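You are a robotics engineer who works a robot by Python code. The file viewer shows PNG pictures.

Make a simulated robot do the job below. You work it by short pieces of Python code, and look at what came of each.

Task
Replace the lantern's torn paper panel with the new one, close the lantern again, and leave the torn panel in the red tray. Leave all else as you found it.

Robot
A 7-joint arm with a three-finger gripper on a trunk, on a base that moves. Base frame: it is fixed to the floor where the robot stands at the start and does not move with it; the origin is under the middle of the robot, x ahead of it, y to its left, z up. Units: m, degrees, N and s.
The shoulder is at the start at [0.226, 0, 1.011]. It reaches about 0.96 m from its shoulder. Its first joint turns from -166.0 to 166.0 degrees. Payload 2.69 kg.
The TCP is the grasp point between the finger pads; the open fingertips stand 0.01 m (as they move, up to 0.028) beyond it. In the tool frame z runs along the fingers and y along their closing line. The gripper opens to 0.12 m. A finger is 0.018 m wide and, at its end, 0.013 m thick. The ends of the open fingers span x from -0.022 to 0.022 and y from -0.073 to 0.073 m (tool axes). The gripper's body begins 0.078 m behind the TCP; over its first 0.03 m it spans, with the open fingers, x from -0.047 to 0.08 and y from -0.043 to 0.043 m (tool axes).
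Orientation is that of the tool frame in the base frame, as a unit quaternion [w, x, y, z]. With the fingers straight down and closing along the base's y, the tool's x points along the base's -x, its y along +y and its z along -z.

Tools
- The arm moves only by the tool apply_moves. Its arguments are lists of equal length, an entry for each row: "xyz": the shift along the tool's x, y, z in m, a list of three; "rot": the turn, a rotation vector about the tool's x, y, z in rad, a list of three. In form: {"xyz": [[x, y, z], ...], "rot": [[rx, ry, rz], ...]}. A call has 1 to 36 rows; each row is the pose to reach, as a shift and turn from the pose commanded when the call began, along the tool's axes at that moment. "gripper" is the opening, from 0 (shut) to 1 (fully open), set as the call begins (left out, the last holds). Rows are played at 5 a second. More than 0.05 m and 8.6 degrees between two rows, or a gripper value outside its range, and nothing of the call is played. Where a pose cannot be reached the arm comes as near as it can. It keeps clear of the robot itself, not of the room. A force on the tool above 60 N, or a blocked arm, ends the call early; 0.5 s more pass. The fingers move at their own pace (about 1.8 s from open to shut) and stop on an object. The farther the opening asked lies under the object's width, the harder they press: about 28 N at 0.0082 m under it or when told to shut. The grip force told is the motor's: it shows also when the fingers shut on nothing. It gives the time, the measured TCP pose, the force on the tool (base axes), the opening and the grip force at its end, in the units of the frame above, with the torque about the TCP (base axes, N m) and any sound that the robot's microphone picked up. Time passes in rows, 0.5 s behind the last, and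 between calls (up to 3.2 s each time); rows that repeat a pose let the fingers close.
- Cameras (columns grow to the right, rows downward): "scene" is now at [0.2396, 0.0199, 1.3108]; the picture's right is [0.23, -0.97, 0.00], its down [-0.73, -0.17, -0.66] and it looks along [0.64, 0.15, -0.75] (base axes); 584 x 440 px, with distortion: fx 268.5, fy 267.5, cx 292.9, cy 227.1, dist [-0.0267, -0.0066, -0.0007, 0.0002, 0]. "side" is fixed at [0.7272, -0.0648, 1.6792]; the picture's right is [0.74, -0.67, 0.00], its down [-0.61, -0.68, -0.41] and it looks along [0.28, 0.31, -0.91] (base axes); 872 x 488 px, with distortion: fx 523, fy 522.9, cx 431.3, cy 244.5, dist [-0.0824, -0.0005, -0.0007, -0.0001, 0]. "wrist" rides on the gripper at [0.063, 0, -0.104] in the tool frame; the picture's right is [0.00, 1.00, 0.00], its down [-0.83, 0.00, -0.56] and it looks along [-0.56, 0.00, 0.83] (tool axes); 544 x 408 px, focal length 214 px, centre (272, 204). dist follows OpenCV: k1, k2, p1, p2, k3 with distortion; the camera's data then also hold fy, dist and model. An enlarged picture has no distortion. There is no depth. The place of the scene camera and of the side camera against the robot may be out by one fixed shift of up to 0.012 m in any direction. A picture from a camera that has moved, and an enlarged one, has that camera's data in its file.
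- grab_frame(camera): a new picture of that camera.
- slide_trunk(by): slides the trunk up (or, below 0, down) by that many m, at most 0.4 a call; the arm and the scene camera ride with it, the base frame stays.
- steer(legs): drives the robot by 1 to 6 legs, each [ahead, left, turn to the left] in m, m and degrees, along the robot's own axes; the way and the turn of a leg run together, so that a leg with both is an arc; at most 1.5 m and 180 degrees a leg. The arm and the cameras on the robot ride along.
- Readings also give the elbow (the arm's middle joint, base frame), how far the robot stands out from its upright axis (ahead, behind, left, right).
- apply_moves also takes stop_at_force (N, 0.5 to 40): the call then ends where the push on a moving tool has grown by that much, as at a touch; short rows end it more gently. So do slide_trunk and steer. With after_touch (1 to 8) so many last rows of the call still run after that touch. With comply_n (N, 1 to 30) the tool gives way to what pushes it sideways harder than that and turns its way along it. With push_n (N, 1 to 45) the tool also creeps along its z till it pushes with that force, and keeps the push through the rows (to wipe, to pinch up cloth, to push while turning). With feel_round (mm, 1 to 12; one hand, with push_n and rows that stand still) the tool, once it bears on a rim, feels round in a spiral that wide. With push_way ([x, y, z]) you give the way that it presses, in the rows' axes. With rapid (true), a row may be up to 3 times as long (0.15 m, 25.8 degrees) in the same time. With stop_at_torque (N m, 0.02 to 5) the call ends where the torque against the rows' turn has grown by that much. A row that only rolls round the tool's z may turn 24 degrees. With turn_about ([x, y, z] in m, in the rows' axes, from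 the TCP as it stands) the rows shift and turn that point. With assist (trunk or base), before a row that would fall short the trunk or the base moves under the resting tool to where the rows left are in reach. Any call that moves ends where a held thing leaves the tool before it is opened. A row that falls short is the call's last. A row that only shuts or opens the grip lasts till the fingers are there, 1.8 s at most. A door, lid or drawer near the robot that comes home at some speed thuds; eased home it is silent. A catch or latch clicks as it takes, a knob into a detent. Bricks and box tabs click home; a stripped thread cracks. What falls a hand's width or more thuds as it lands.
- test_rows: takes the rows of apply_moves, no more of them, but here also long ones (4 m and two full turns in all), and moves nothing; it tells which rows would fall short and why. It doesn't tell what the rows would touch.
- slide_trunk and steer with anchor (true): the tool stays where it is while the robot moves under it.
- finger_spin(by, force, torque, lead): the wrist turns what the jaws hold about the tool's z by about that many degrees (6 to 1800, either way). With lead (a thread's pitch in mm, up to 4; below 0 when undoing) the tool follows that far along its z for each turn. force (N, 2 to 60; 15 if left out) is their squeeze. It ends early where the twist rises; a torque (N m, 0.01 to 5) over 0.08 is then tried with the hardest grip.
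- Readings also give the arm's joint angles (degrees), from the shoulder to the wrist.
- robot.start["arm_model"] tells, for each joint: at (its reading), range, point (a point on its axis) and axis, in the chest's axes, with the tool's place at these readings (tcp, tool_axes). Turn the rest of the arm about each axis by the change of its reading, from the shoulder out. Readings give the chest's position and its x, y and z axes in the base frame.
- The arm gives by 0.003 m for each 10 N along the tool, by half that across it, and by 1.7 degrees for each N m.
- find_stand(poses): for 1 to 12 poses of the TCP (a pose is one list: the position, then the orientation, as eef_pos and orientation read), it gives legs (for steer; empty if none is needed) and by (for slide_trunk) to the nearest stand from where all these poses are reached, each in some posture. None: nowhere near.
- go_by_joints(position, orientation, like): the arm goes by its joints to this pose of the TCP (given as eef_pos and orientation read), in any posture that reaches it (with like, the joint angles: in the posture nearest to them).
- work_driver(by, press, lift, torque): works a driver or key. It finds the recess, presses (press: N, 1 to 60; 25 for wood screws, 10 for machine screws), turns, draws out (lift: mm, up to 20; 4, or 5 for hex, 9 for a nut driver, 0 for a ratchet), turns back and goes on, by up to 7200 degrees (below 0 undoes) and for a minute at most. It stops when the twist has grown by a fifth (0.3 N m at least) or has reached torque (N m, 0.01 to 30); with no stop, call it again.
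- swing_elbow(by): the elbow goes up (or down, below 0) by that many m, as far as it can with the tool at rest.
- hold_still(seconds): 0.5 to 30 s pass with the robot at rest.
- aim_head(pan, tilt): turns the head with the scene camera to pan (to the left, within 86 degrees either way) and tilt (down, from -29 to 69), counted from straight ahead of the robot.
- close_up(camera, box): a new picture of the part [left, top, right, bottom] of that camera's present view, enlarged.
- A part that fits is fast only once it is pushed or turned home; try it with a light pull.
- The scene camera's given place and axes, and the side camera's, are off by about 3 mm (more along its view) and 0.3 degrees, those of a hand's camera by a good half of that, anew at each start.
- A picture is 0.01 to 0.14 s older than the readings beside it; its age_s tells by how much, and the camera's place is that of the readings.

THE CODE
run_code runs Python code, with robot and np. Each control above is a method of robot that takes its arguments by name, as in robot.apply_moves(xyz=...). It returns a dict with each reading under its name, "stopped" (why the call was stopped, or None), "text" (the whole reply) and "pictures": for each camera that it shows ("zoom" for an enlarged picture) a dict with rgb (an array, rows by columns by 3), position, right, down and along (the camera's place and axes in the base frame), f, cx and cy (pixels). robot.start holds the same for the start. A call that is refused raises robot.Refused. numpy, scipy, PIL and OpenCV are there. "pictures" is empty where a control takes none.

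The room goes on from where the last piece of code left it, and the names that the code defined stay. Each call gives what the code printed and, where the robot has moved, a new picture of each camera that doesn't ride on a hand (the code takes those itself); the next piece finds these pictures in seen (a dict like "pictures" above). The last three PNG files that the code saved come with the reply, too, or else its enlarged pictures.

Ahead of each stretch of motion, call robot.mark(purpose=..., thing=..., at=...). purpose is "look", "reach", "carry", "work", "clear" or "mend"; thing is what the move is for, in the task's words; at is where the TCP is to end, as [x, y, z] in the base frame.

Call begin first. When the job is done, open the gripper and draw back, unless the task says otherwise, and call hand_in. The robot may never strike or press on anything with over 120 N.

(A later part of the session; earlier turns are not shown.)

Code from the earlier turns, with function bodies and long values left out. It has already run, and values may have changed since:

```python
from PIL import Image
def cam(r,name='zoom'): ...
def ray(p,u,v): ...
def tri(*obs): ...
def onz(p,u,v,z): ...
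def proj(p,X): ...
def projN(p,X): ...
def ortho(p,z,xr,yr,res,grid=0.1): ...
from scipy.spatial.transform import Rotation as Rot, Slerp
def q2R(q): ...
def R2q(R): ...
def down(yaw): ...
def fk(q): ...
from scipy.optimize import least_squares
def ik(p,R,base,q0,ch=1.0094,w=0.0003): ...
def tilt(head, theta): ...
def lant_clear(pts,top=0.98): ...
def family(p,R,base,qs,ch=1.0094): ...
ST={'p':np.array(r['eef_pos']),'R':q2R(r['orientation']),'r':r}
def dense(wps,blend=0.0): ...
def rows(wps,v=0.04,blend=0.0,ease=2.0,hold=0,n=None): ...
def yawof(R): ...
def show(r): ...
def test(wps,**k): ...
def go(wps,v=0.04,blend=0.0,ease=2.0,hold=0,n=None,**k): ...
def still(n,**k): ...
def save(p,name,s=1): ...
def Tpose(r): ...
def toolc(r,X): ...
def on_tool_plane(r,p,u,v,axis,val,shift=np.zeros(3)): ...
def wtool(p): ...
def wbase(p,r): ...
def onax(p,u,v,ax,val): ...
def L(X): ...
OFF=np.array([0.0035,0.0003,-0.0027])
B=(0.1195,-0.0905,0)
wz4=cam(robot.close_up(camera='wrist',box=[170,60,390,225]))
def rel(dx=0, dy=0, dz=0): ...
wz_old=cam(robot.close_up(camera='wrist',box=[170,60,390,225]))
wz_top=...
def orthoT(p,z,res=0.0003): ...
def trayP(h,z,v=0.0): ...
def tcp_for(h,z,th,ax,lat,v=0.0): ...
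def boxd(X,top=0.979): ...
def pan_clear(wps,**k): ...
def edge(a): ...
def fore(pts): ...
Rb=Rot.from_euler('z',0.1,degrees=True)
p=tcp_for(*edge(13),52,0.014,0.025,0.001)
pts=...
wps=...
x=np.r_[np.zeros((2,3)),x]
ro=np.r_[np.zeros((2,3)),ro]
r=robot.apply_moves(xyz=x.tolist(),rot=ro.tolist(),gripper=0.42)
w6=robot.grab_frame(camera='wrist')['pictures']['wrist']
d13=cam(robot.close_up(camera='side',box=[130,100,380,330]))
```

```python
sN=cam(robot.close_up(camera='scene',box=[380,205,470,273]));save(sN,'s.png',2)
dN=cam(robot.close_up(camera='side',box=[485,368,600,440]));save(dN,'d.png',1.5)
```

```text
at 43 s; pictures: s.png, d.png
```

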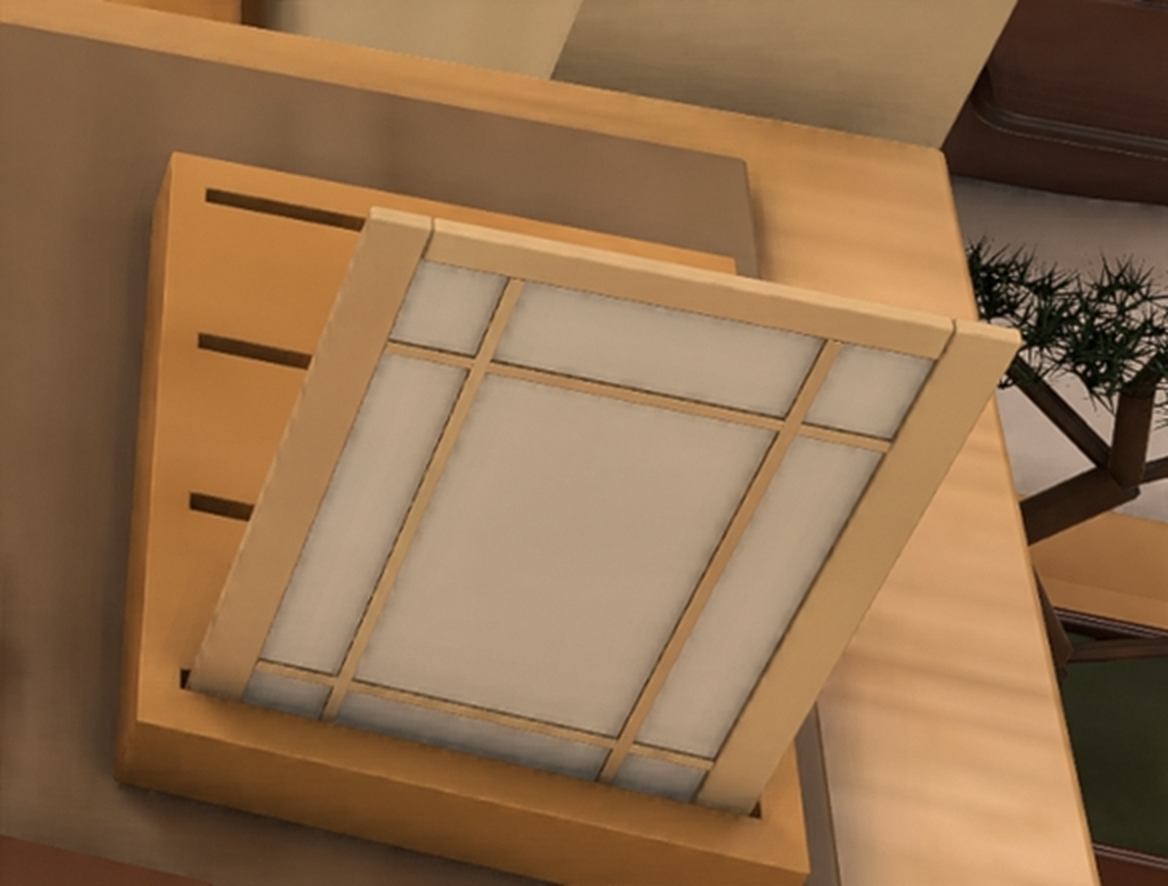

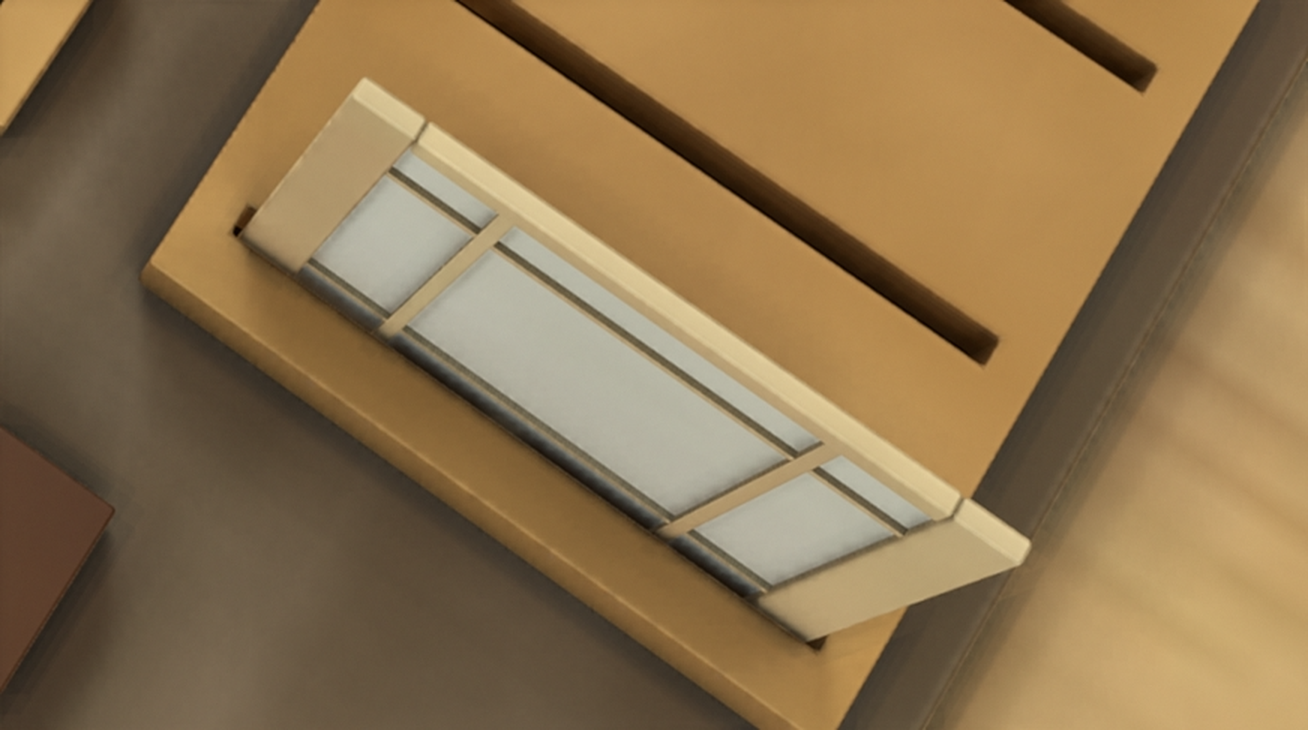

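```python
N={}
for n,a,b in [('jL',(434,224),(422,131)),('jR',(953,325),(958,507)),('slotFL',(181,686),(233,235)),('slotFR',(761,818),(818,651))]:
    X,e=tri((sN,a[0]/2,a[1]/2),(dN,b[0]/1.5,b[1]/1.5));N[n]=X;print(n,X,e)
NC=(N['jL']+N['jR'])/2+OFF;d=N['jL']-N['jR'];NH=np.degrees(np.arctan2(-d[0],d[1]));print(NC,NH,np.linalg.norm(d))
sc=(N['slotFL']+N['slotFR'])/2+OFF;print('top rel. slot front',Rot.from_euler('z',NH,degrees=True).inv().apply(NC-sc))
robot.mark(purpose='clear',thing='torn paper panel',at=[0.77,0.55,1.0])
wps=[(tcp_for(-0.075,0.038,54,0.027,0.025,0.001),tilt(14.8,54)),(tcp_for(-0.088,0.075,56,0.027,0.025,0.001),tilt(14.8,56)),([0.775,0.55,0.95],tilt(14.8,60))]
t=test(wps,v=0.012,blend=0.004,ease=2.5)
r=go(wps,v=0.012,blend=0.004,ease=2.5)
w7=robot.grab_frame(camera='wrist')['pictures']['wrist'];save(w7,'w.png',2)
d14=cam(robot.close_up(camera='side',box=[130,100,380,330]));save(d14,'d.png',1.5)
```

```text
jL [ 0.9037 -0.0541  0.9383] [0.2, 0.2]
jR [ 0.9224 -0.1399  0.9374] [0.0, 0.0]
slotFL [ 0.8986 -0.0424  0.8089] [0.3, 0.3]
slotFR [ 0.9229 -0.1527  0.8075] [0.1, 0.1]
[ 0.9165 -0.0967  0.9351] 12.332168939456045 0.08785960990325416
top rel. slot front [0.0024 0.     0.1296]
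12 rows: every row is in reach
t 45.4 p [0.7733, 0.5518, 0.951] yaw -75.51 z [ 0.4857  0.1294 -0.8645] F [0.1, -0.2, 0.5] M [-0.01, -0.02, 0.02] gap 0.0504 0.0 
  q [-41.8, 102.7, -95.9, 41.8, -105.2, 84.4, -21.0] elbow [0.5823, 0.1684, 1.1098] trunk [-0.613, 0.0] stopped: None
  > joints allow a turn about the tool's z of: [190.0, -150.0]
at 45 s; pictures: scene, side, w.png, d.png
```

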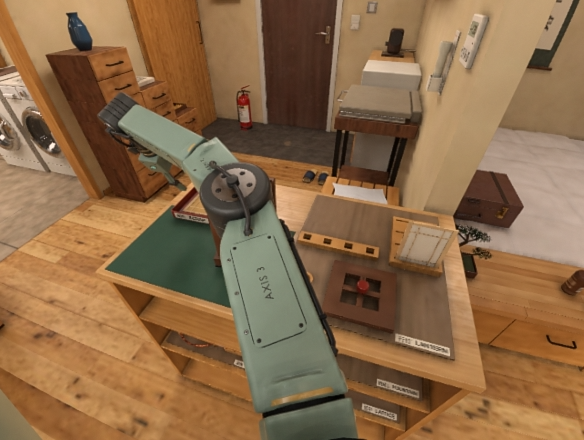

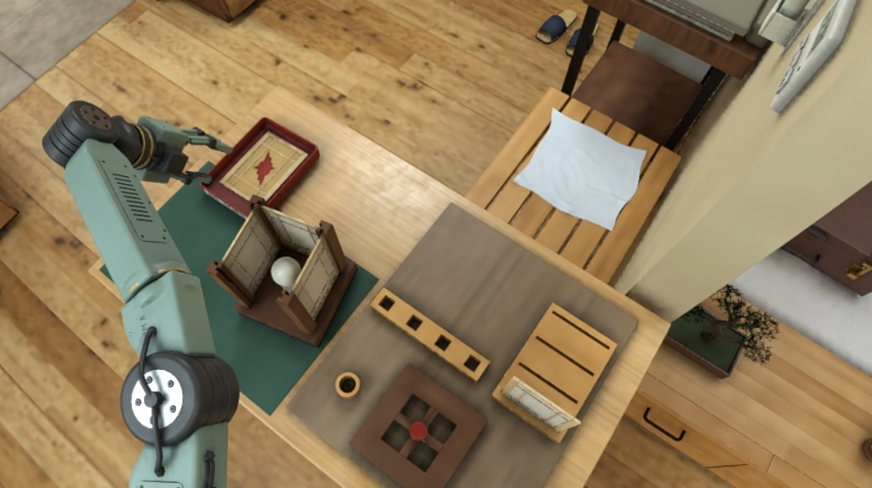

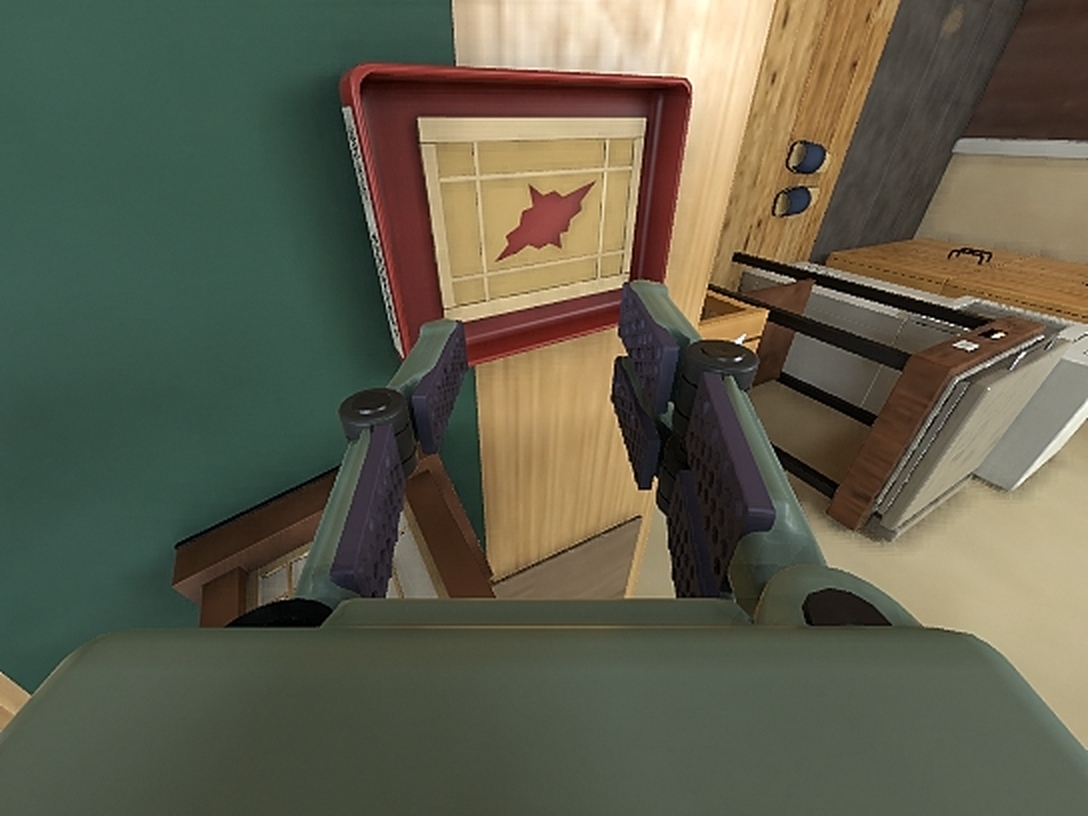

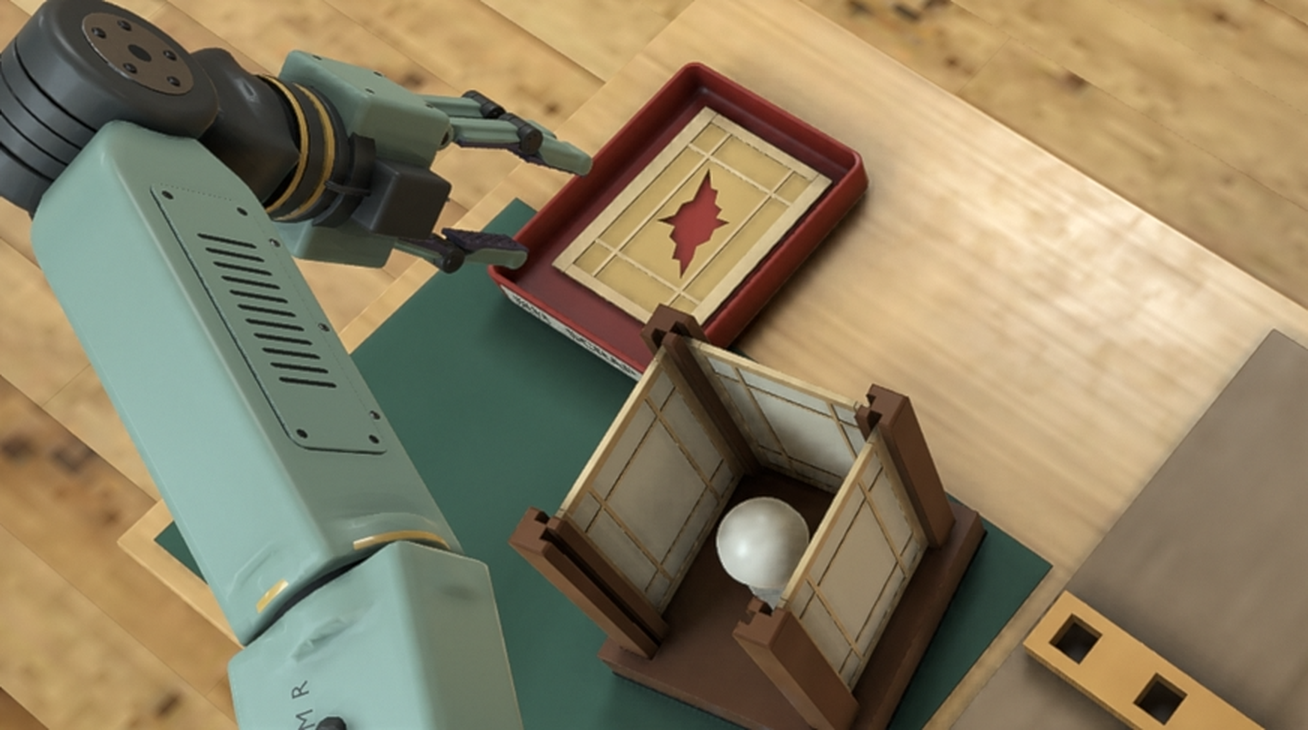

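```python
Rn=down(NH-90)
wps=[([0.775,0.525,1.05],tilt(14.5,70)),([0.80,0.32,1.06],Rn),([NC[0]-0.005,NC[1]+0.02,1.01],Rn),([NC[0],NC[1],0.98],Rn)]
t=test(wps,v=0.042,blend=0.025)
if 'every row' in t['text']:
    robot.mark(purpose='reach',thing='new paper panel',at=[float(NC[0]),float(NC[1]),0.94])
    r=go(wps,v=0.042,blend=0.025,gripper=0.25)
    wz6=cam(robot.close_up(camera='wrist',box=[170,60,390,225]));save(wz6,'wz.png',2)
    s17=cam(robot.close_up(camera='scene',box=[370,170,500,268]));save(s17,'s.png',2)
```

```text
20 rows: every row is in reach
t 49.7 p [0.9157, -0.0968, 0.9778] yaw -77.50 z [ 0.0009  0.0044 -1.    ] F [-1.2, -0.6, -0.3] M [0.0, -0.01, -0.01] gap 0.0298 0.0 
  q [42.1, 104.9, -80.7, 79.8, -76.6, 101.3, -62.1] elbow [0.6247, -0.2956, 1.1356] trunk [-0.613, 0.0] stopped: None
  > joints allow a turn about the tool's z of: [240.0, -110.0]
at 50 s; pictures: scene, side, wz.png, s.png
```

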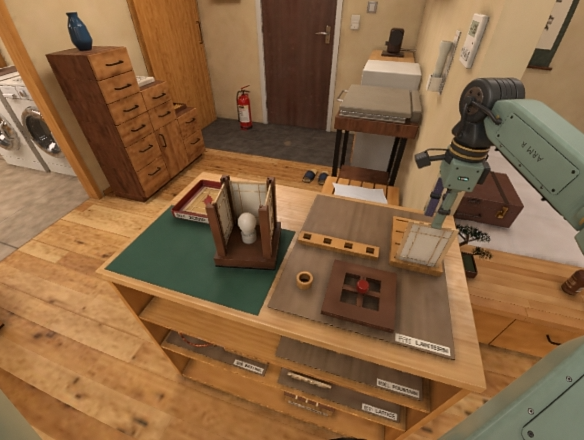

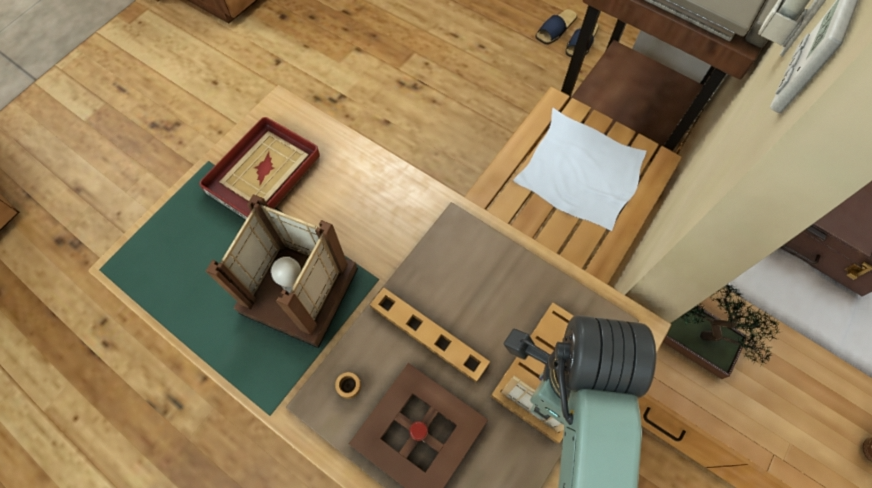

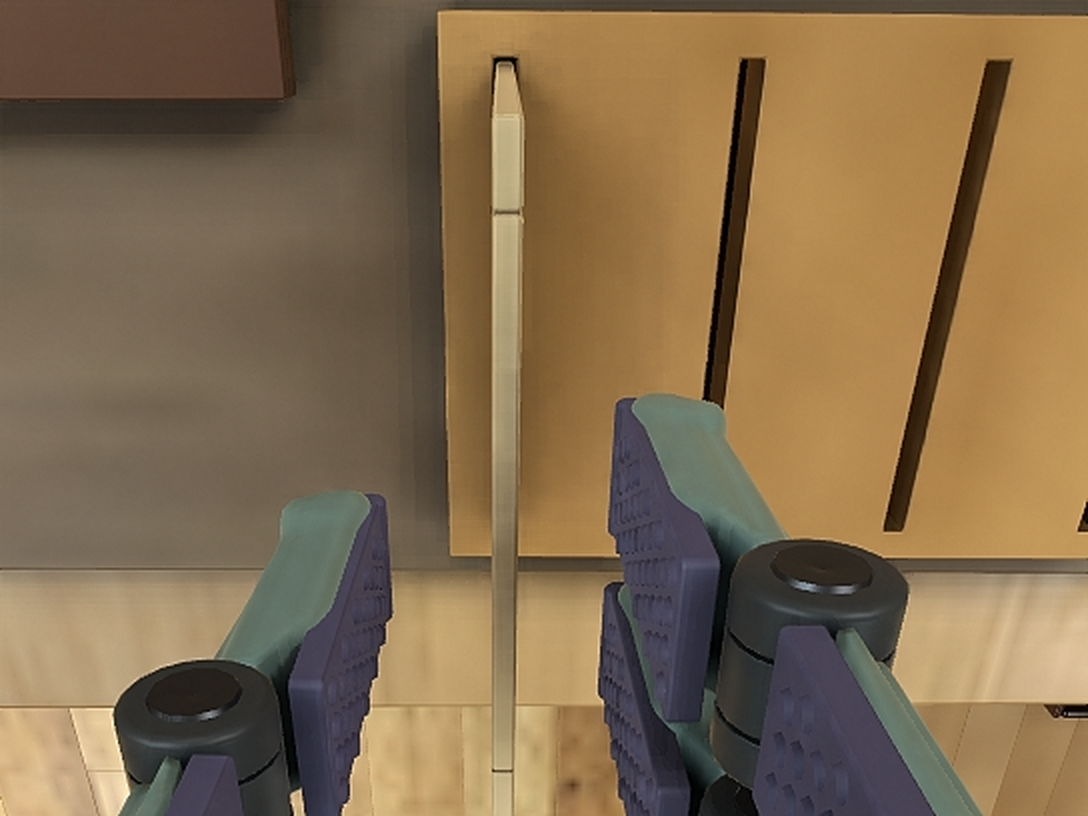

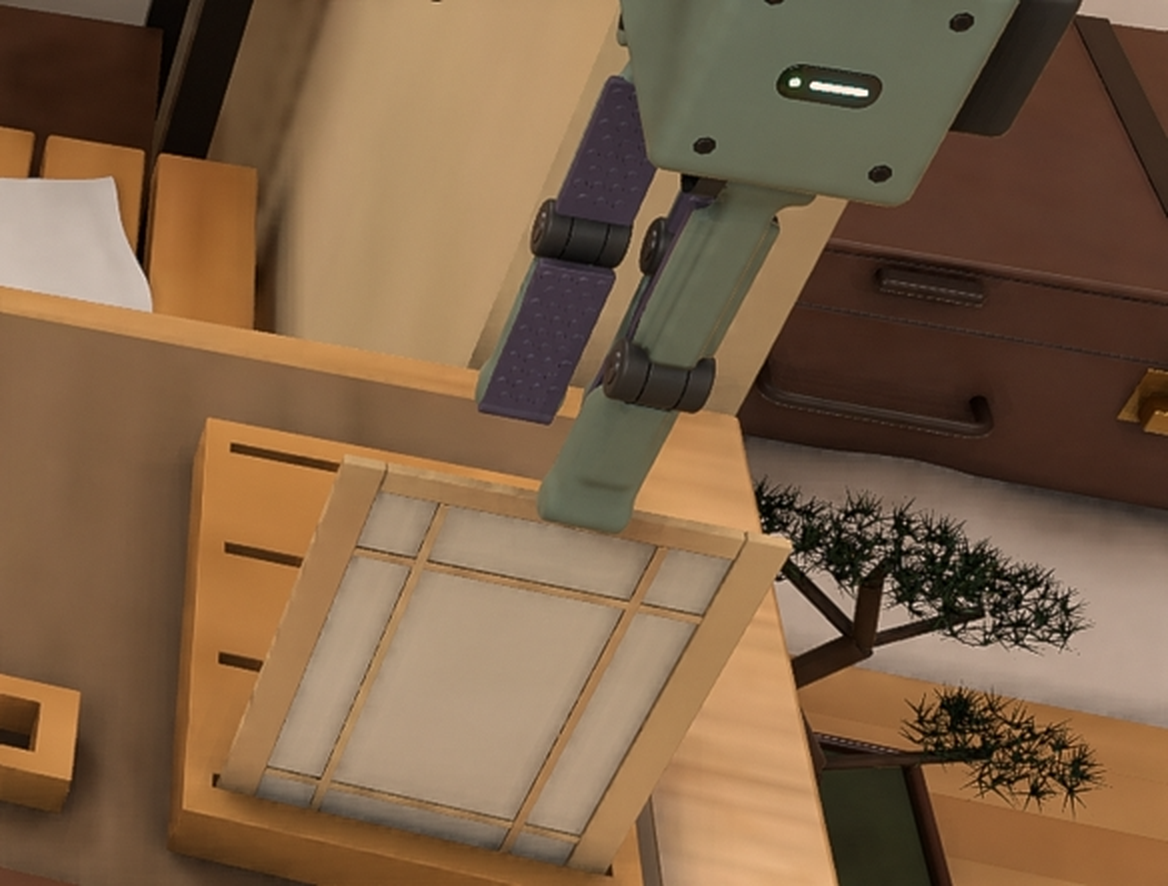

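```python
def fitrail(p,a,b,Lr=0.0877):
    t=wtool(p)
    f=lambda z:np.linalg.norm(onax(t,a[0]/2,a[1]/2,2,z[0])-onax(t,b[0]/2,b[1]/2,2,z[0]))-Lr
    z=least_squares(f,[0.04]).x[0];A=onax(t,a[0]/2,a[1]/2,2,z);Bq=onax(t,b[0]/2,b[1]/2,2,z)
    return (A+Bq)/2*1000,np.degrees(np.arctan2(A[1]-Bq[1],A[0]-Bq[0]))
print('old hover',fitrail(wz4,(514,207),(509.5,746)))
print('new hover',fitrail(wz6,(508,212),(503,770)))
print('NC tool',toolc(r,NC)*1000)
t=wtool(wz_old);print('old gripped joint',onax(t,496/2,245/2,2,0.0075)*1000,onax(t,496/2,800/2,2,0.0075)*1000)
t=wtool(wz6);print('foot',onax(t,505/2,62/2,2,0.175)*1000,'top corner',onax(t,508/2,114/2,2,0.045)*1000)
t=wtool(wz_top);print('old foot',onax(t,530/2,332/2,2,0.1575)*1000,'old top corner',onax(t,528/2,482/2,2,0.0075)*1000)
```

```text
old hover (array([-3.2942,  1.6897, 49.4769]), np.float64(0.23509590645705974))
new hover (array([-2.714 ,  0.706 , 41.5947]), np.float64(0.4530282772097215))
NC tool [-0.2699  0.7677 42.6528]
old gripped joint [43.3022 -0.2221  7.5   ] [-25.9405  -0.5281   7.5   ]
foot [ 51.9264   0.7349 175.    ] top corner [51.6359  1.0425 45.    ]
old foot [ 54.4104  -0.7348 157.5   ] old top corner [53.9983 -0.0709  7.5   ]
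at 50 s; pictures: none, as the robot has not moved
```

```python
r=go([(rel(-0.0015,0.0008,-0.035),None)],v=0.012,gripper=0.15)
wz7=cam(robot.close_up(camera='wrist',box=[170,60,390,225]));save(wz7,'wz0.png',2)
off=toolc(r,NC)*1000;print('NC tool',off)
if abs(off[1])<1.6 and abs(off[0])<3.5:
    r=still(3,gripper=0.0)
    r_newgrip=r
    wz8=cam(robot.close_up(camera='wrist',box=[170,60,390,225]));save(wz8,'wz1.png',2)
    robot.mark(purpose='carry',thing='new paper panel',at=[0.7087,0.3018,1.14])
    r=go([(rel(0,0,0.035),None)],v=0.006,ease=1,stop_at_force=6)
    s18=cam(robot.close_up(camera='scene',box=[370,170,500,268]));save(s18,'s.png',2)
```

```text
t 51.1 p [0.9165, -0.0986, 0.9439] yaw -77.50 z [ 0.0009  0.0044 -1.    ] F [0.2, -0.4, 0.2] M [-0.03, 0.01, 0.02] gap 0.0178 0.1 
  q [43.0, 102.4, -82.5, 82.2, -78.5, 98.7, -61.6] elbow [0.6271, -0.306, 1.1161] trunk [-0.613, 0.0] stopped: None
  > joints allow a turn about the tool's z of: [240.0, -110.0]
NC tool [1.7983 0.4397 8.7603]
t 52.5 p [0.9166, -0.0985, 0.9437] yaw -77.66 z [ 0.0038  0.0047 -1.    ] F [0.0, 0.3, 0.3] M [-0.02, -0.04, -0.02] gap 0.0039 26.1 
  q [43.1, 102.4, -82.5, 82.3, -78.5, 98.6, -61.5] elbow [0.6271, -0.306, 1.1161] trunk [-0.613, 0.0] stopped: None
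  > mean force: [-0.01, -0.19, 0.29]
  > joints allow a turn about the tool's z of: [240.0, -110.0]
t 54.6 p [0.9149, -0.0977, 0.9794] yaw -77.66 z [ 0.0013  0.0016 -1.    ] F [-0.2, 0.4, -0.1] M [0.0, 0.0, 0.0] gap 0.0039 26.4 
  q [42.3, 105.1, -80.6, 79.8, -76.4, 101.4, -62.3] elbow [0.6249, -0.2968, 1.1349] trunk [-0.613, 0.0] stopped: None
  > joints allow a turn about the tool's z of: [240.0, -110.0]
at 55 s; pictures: scene, side, wz0.png, wz1.png, s.png
```

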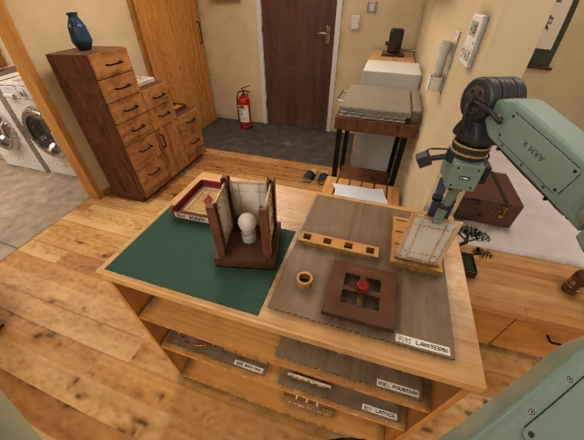

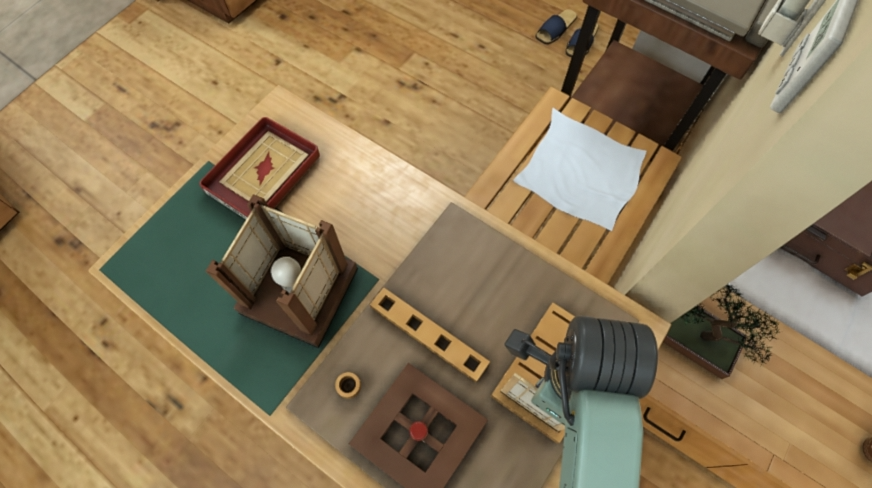

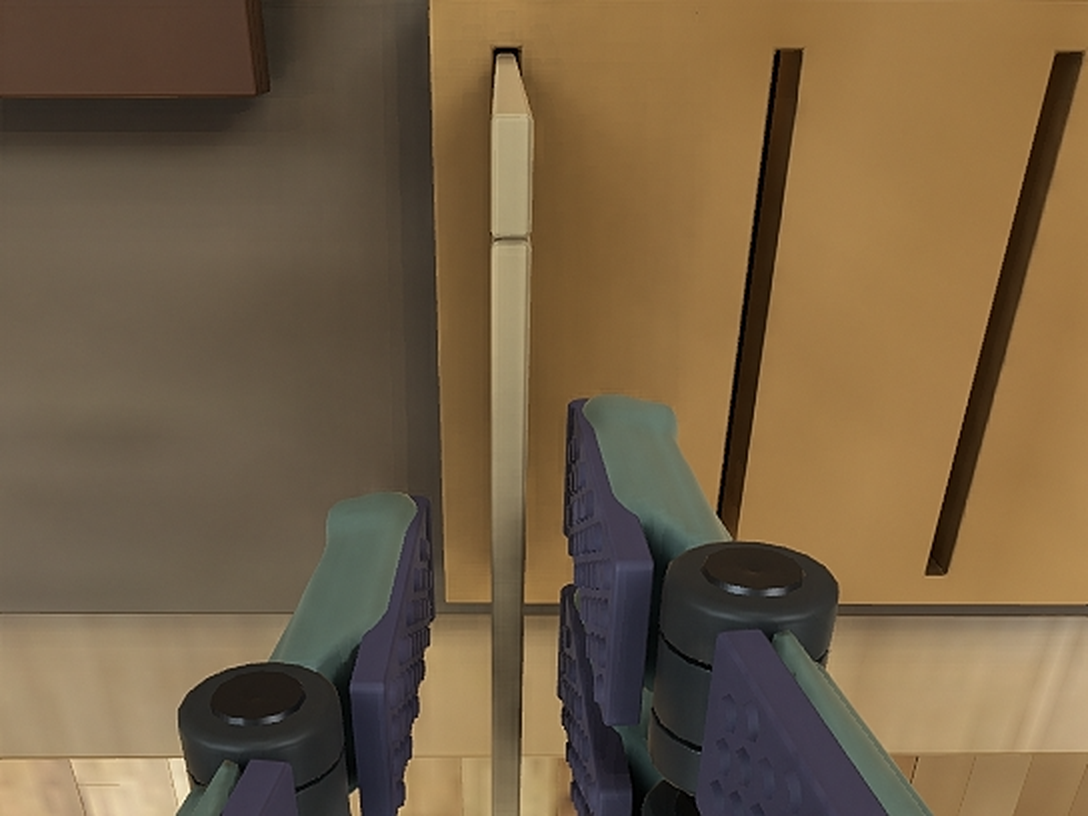

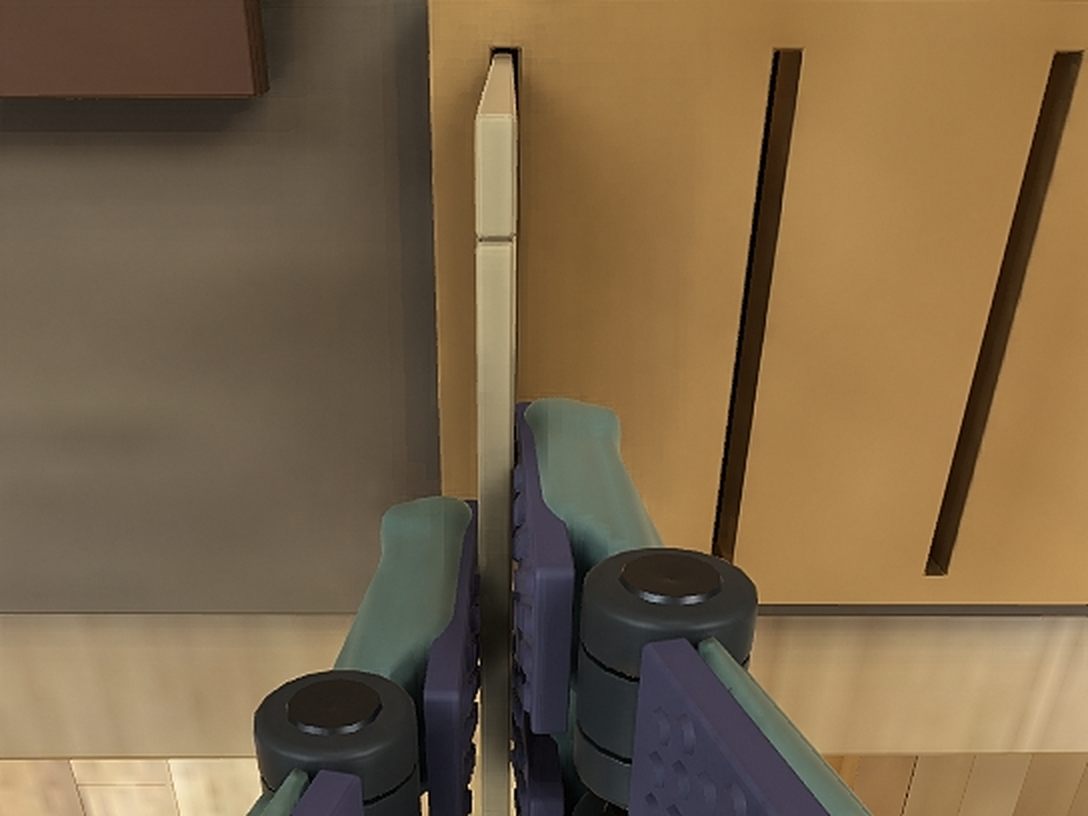

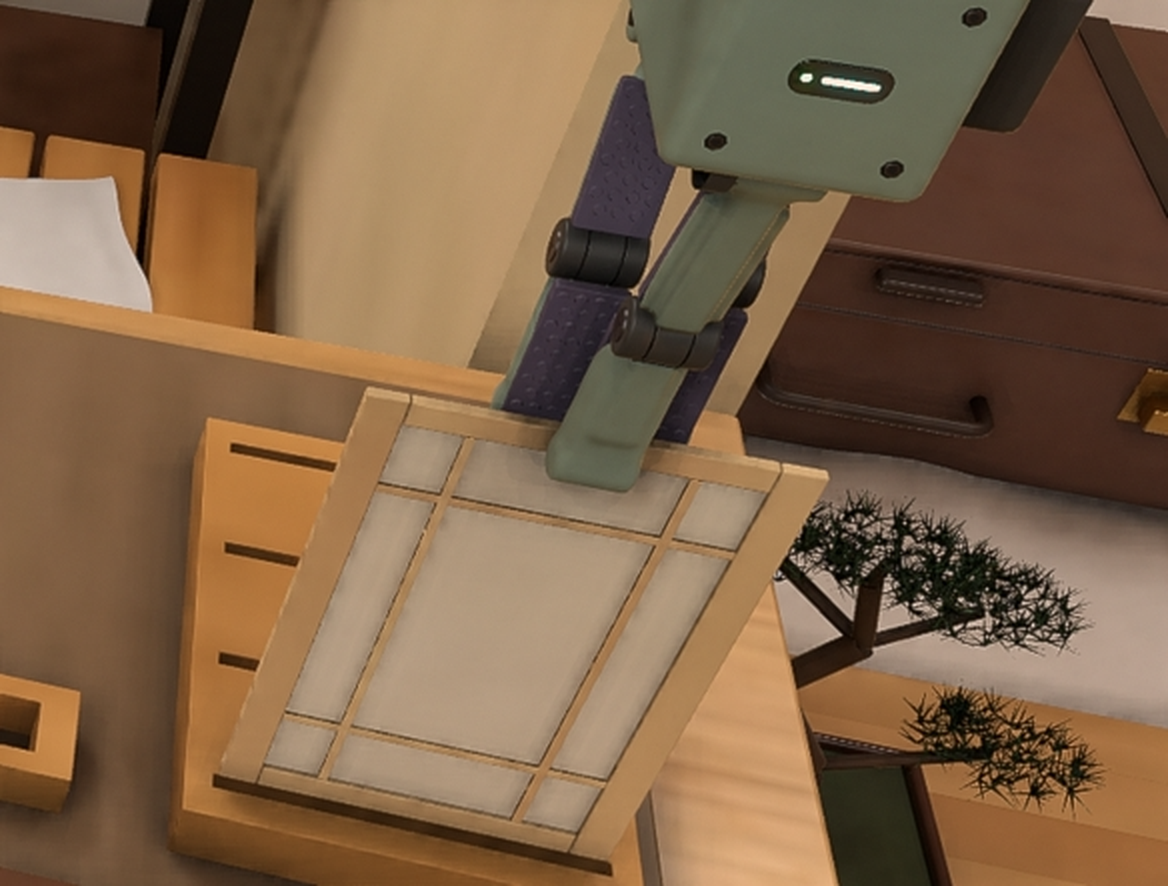

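```python
for uv in [(367,392),(827,476),(218,773),(610,863),(287,714),(380,486)]:
    a=on_tool_plane(r,s18,uv[0]/2,uv[1]/2,1,-0.002,OFF);print(uv,a*1000,(Tpose(r)[0]+Tpose(r)[1].apply(a)))
s19=cam(robot.close_up(camera='scene',box=[385,240,455,280]));save(s19,'s.png',2)
wz9=cam(robot.close_up(camera='wrist',box=[222,40,322,115]));save(wz9,'wz.png',2)
```

```text
(367, 392) [56.7028 -2.     18.7022] [ 0.9009 -0.0427  0.9608]
(827, 476) [-51.9005  -2.      18.8352] [ 0.9241 -0.1488  0.9605]
(218, 773) [ 57.3099  -2.     166.6592] [ 0.9009 -0.0419  0.8128]
(610, 863) [-53.0186  -2.     168.3085] [ 0.9245 -0.1497  0.811 ]
(287, 714) [ 45.3115  -2.     136.7898] [ 0.9034 -0.0536  0.8427]
(380, 486) [45.0798 -2.     48.049 ] [ 0.9034 -0.054   0.9314]
at 55 s; pictures: s.png, wz.png
```

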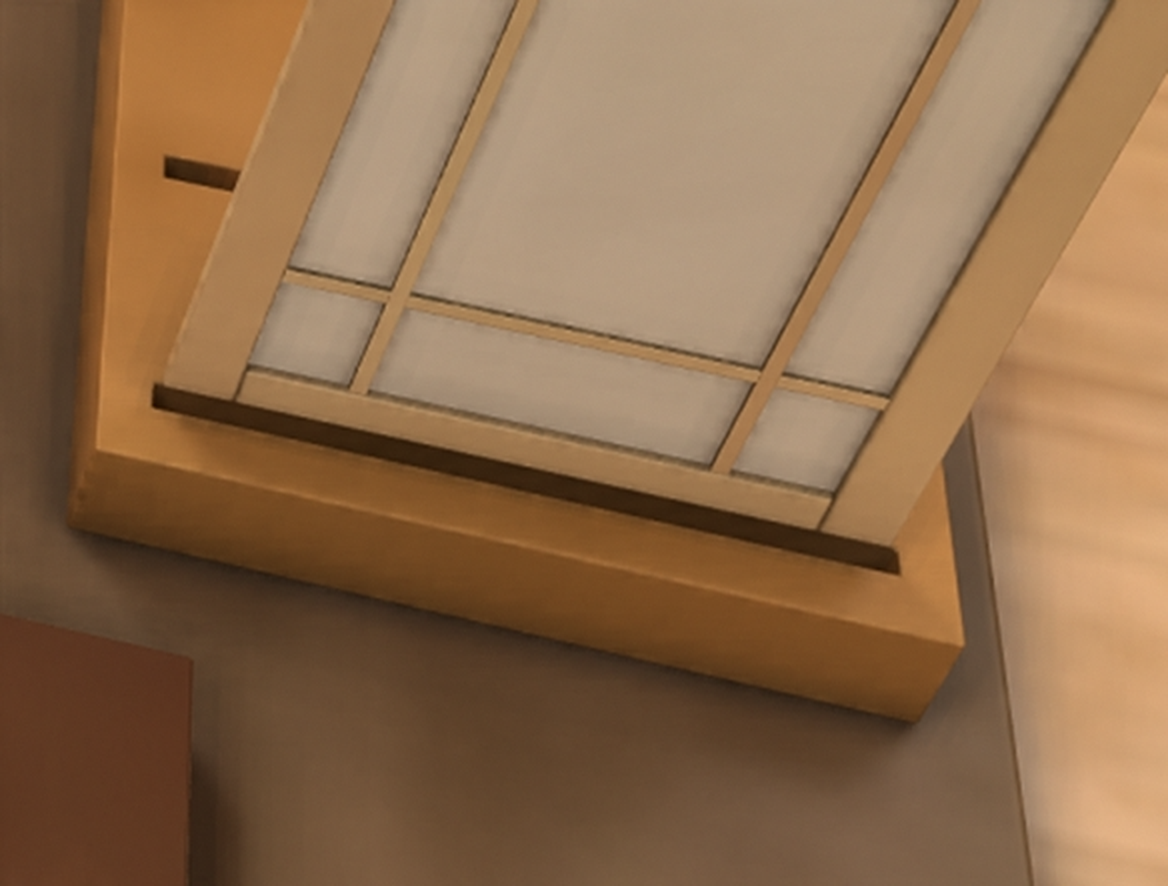

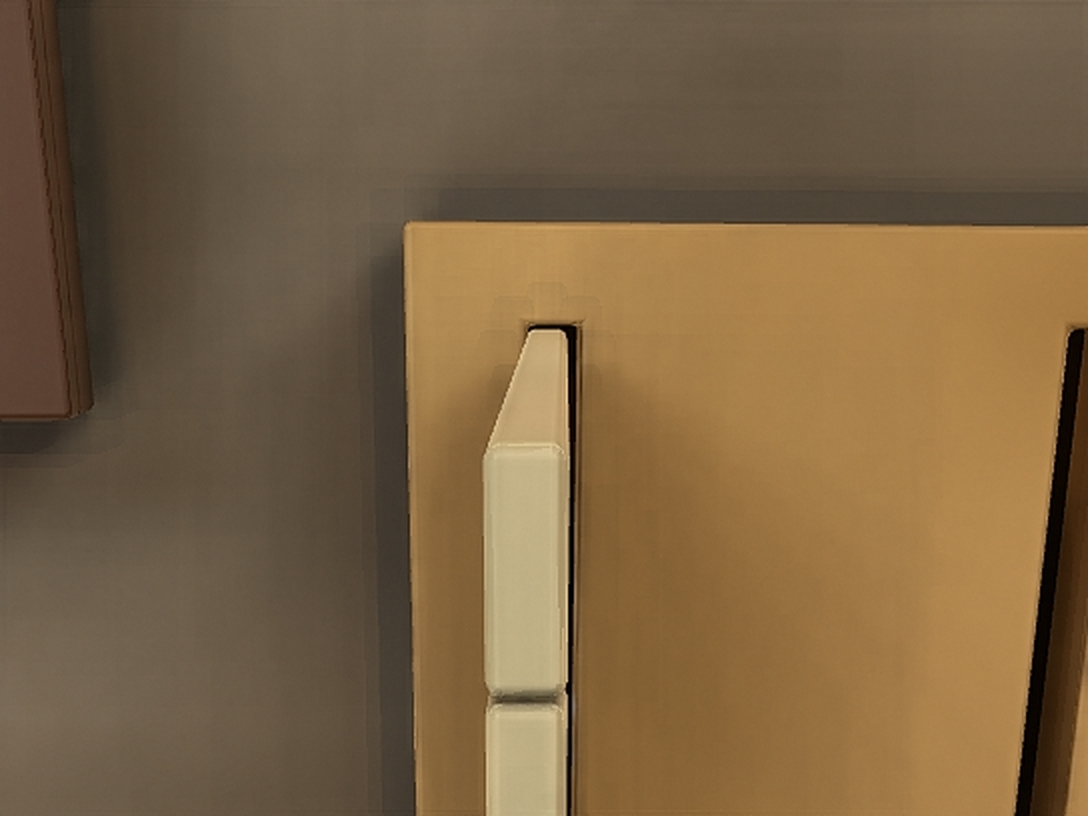

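```python
robot.mark(purpose='mend',thing='new paper panel',at=[0.9165,-0.0985,0.93])
r=go([(rel(0,0,-0.027),None)],v=0.004,ease=1,stop_at_force=2.5)
wz10=cam(robot.close_up(camera='wrist',box=[222,40,322,115]));save(wz10,'wz.png',2)
s20=cam(robot.close_up(camera='scene',box=[370,170,500,268]));save(s20,'s.png',2)
```

```text
(aim reset to the reading)
t 56.9 p [0.9151, -0.0981, 0.9549] yaw -77.66 z [ 0.001   0.0044 -1.    ] F [-0.3, 0.0, 0.7] M [0.04, -0.06, -0.05] gap 0.0039 25.8 
  q [42.9, 103.3, -81.9, 81.7, -77.8, 99.4, -61.6] elbow [0.623, -0.3064, 1.1209] trunk [-0.612, 0.001] stopped: stopped in row 8: the force on the tool changed by as much as was asked; the commanded pose now lies on the row's line, as far along as the tool got
  > joints allow a turn about the tool's z of: [240.0, -110.0]
  > stopped in row 8: the force on the tool changed by as much as was asked; the commanded pose now lies on the row's line, as far along as the tool got
at 57 s; pictures: scene, side, wz.png, s.png
```

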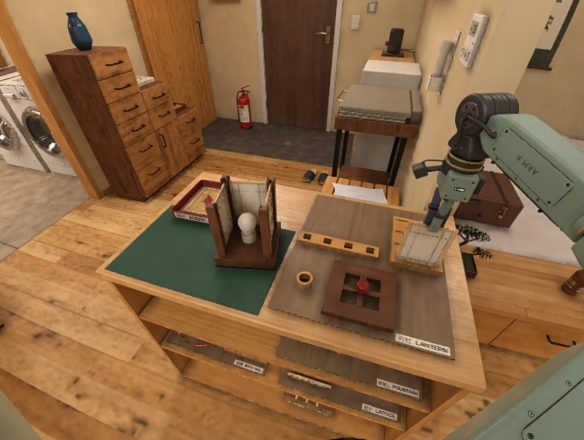

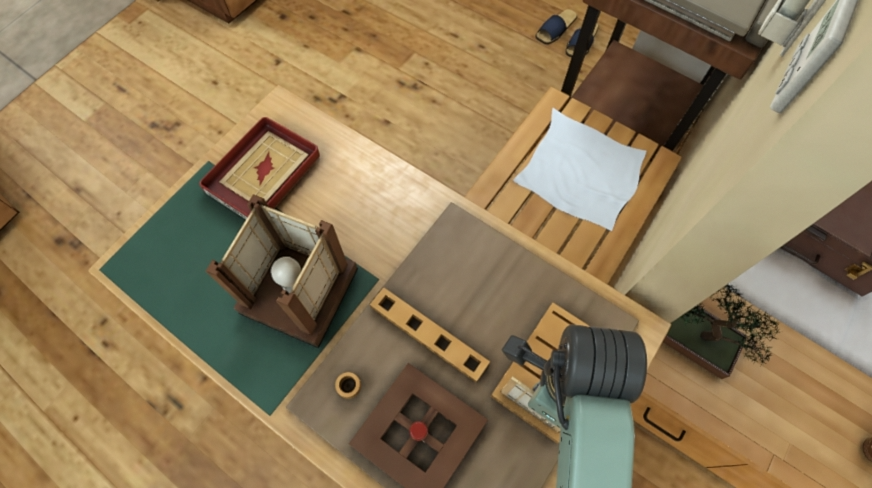

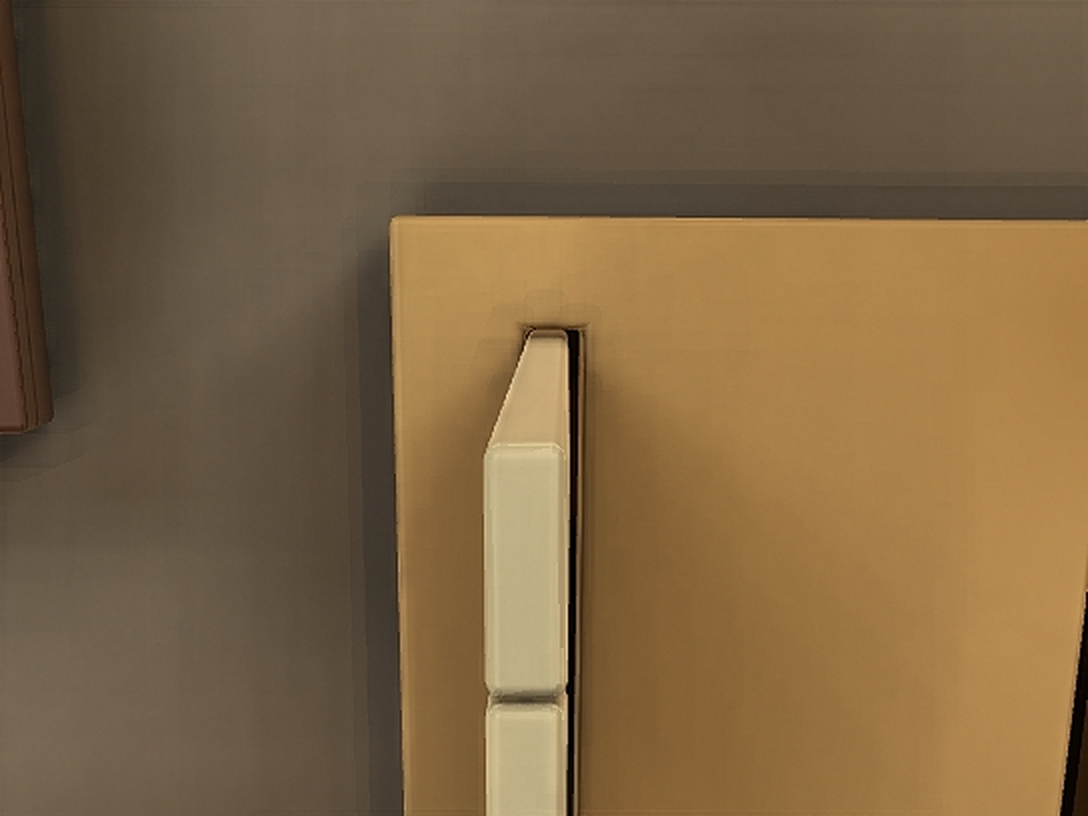

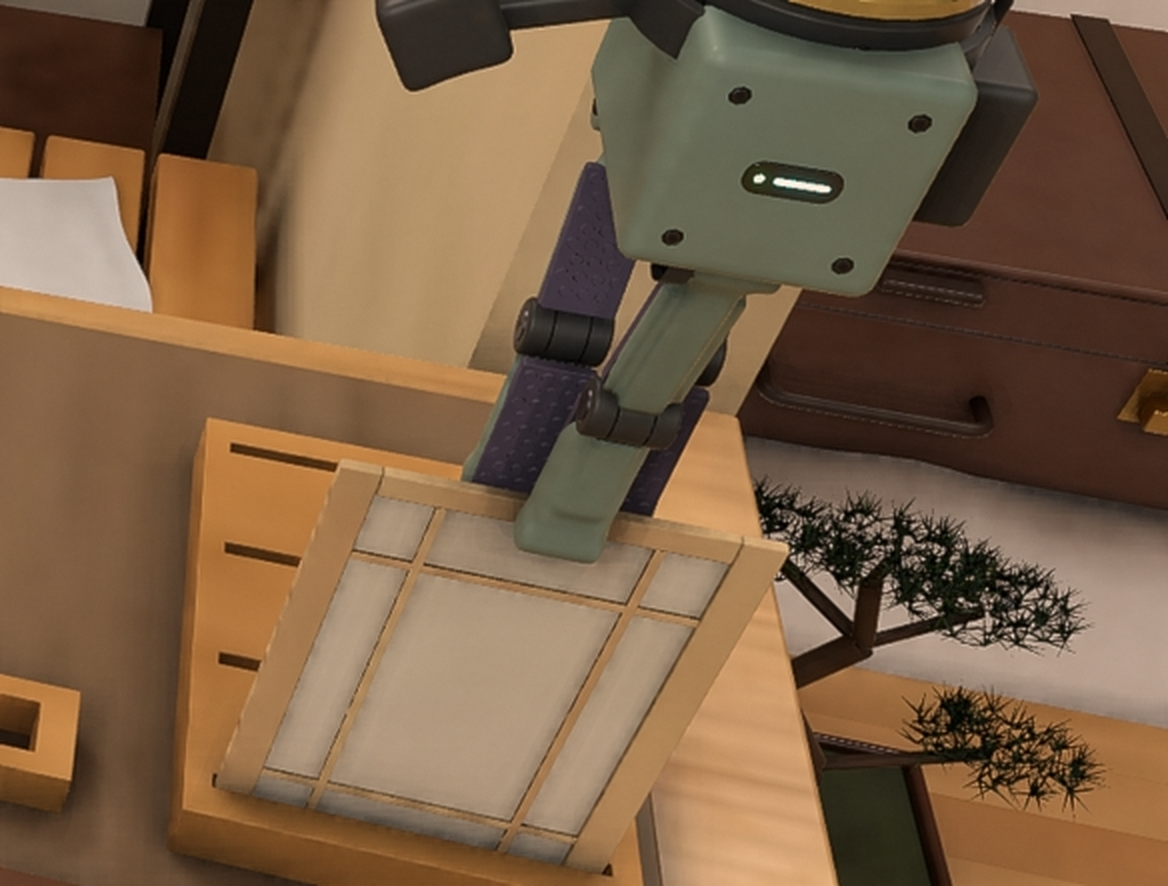

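```python
x,ro=rows([(rel(0,0.0008,-0.021),None)],v=0.008,ease=1.5)
x=np.r_[np.zeros((2,3)),x];ro=np.r_[np.zeros((2,3)),ro]
pe=rel(0,0.0008,-0.021)
r=robot.apply_moves(xyz=x.tolist(),rot=ro.tolist(),gripper=0.12);show(r);ST.update(p=pe,r=r)
wz11=cam(robot.close_up(camera='wrist',box=[222,40,322,115]));save(wz11,'wz0.png',2)
r=still(3,gripper=0.0);r_newgrip=r
wz12=cam(robot.close_up(camera='wrist',box=[222,40,322,115]));save(wz12,'wz1.png',2)
robot.mark(purpose='carry',thing='new paper panel',at=[0.7087,0.3018,1.135])
r=go([(rel(0,0,0.04),None)],v=0.006,ease=1,stop_at_force=6)
wz13=cam(robot.close_up(camera='wrist',box=[222,40,322,115]))
Image.fromarray(np.hstack([wz11['rgb'][:,150:400],wz12['rgb'][:,150:400],wz13['rgb'][:,150:400]])).resize((1500,816),Image.LANCZOS).save('wz1.png')
s21=cam(robot.close_up(camera='scene',box=[370,170,500,268]));save(s21,'s.png',2)
```

```text
t 59.0 p [0.9172, -0.0995, 0.9354] yaw -77.66 z [ 0.001   0.0044 -1.    ] F [0.3, 0.1, 0.7] M [-0.01, -0.01, -0.01] gap 0.0139 0.1 
  q [43.1, 101.8, -83.2, 82.6, -79.0, 97.8, -61.4] elbow [0.6243, -0.305, 1.1107] trunk [-0.612, 0.001] stopped: None
  > joints allow a turn about the tool's z of: [240.0, -110.0]
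t 60.1 p [0.9172, -0.0994, 0.9354] yaw -77.66 z [ 0.001   0.0044 -1.    ] F [0.0, -0.5, 0.9] M [0.0, -0.02, -0.02] gap 0.0037 25.7 
  q [43.1, 101.8, -83.2, 82.6, -79.0, 97.8, -61.4] elbow [0.6243, -0.305, 1.1107] trunk [-0.612, 0.001] stopped: None
  > mean force: [0.01, 0.3, -0.05]
  > joints allow a turn about the tool's z of: [240.0, -110.0]
t 62.3 p [0.917, -0.098, 0.9751] yaw -77.66 z [ 0.001   0.0044 -1.    ] F [-0.2, 0.0, -0.6] M [0.02, 0.03, 0.01] gap 0.0037 25.3 
  q [42.3, 104.8, -81.0, 80.0, -76.7, 100.9, -62.2] elbow [0.6246, -0.2983, 1.1322] trunk [-0.612, 0.001] stopped: None
  > joints allow a turn about the tool's z of: [240.0, -110.0]
at 62 s; pictures: scene, side, wz0.png, wz1.png, s.png
```

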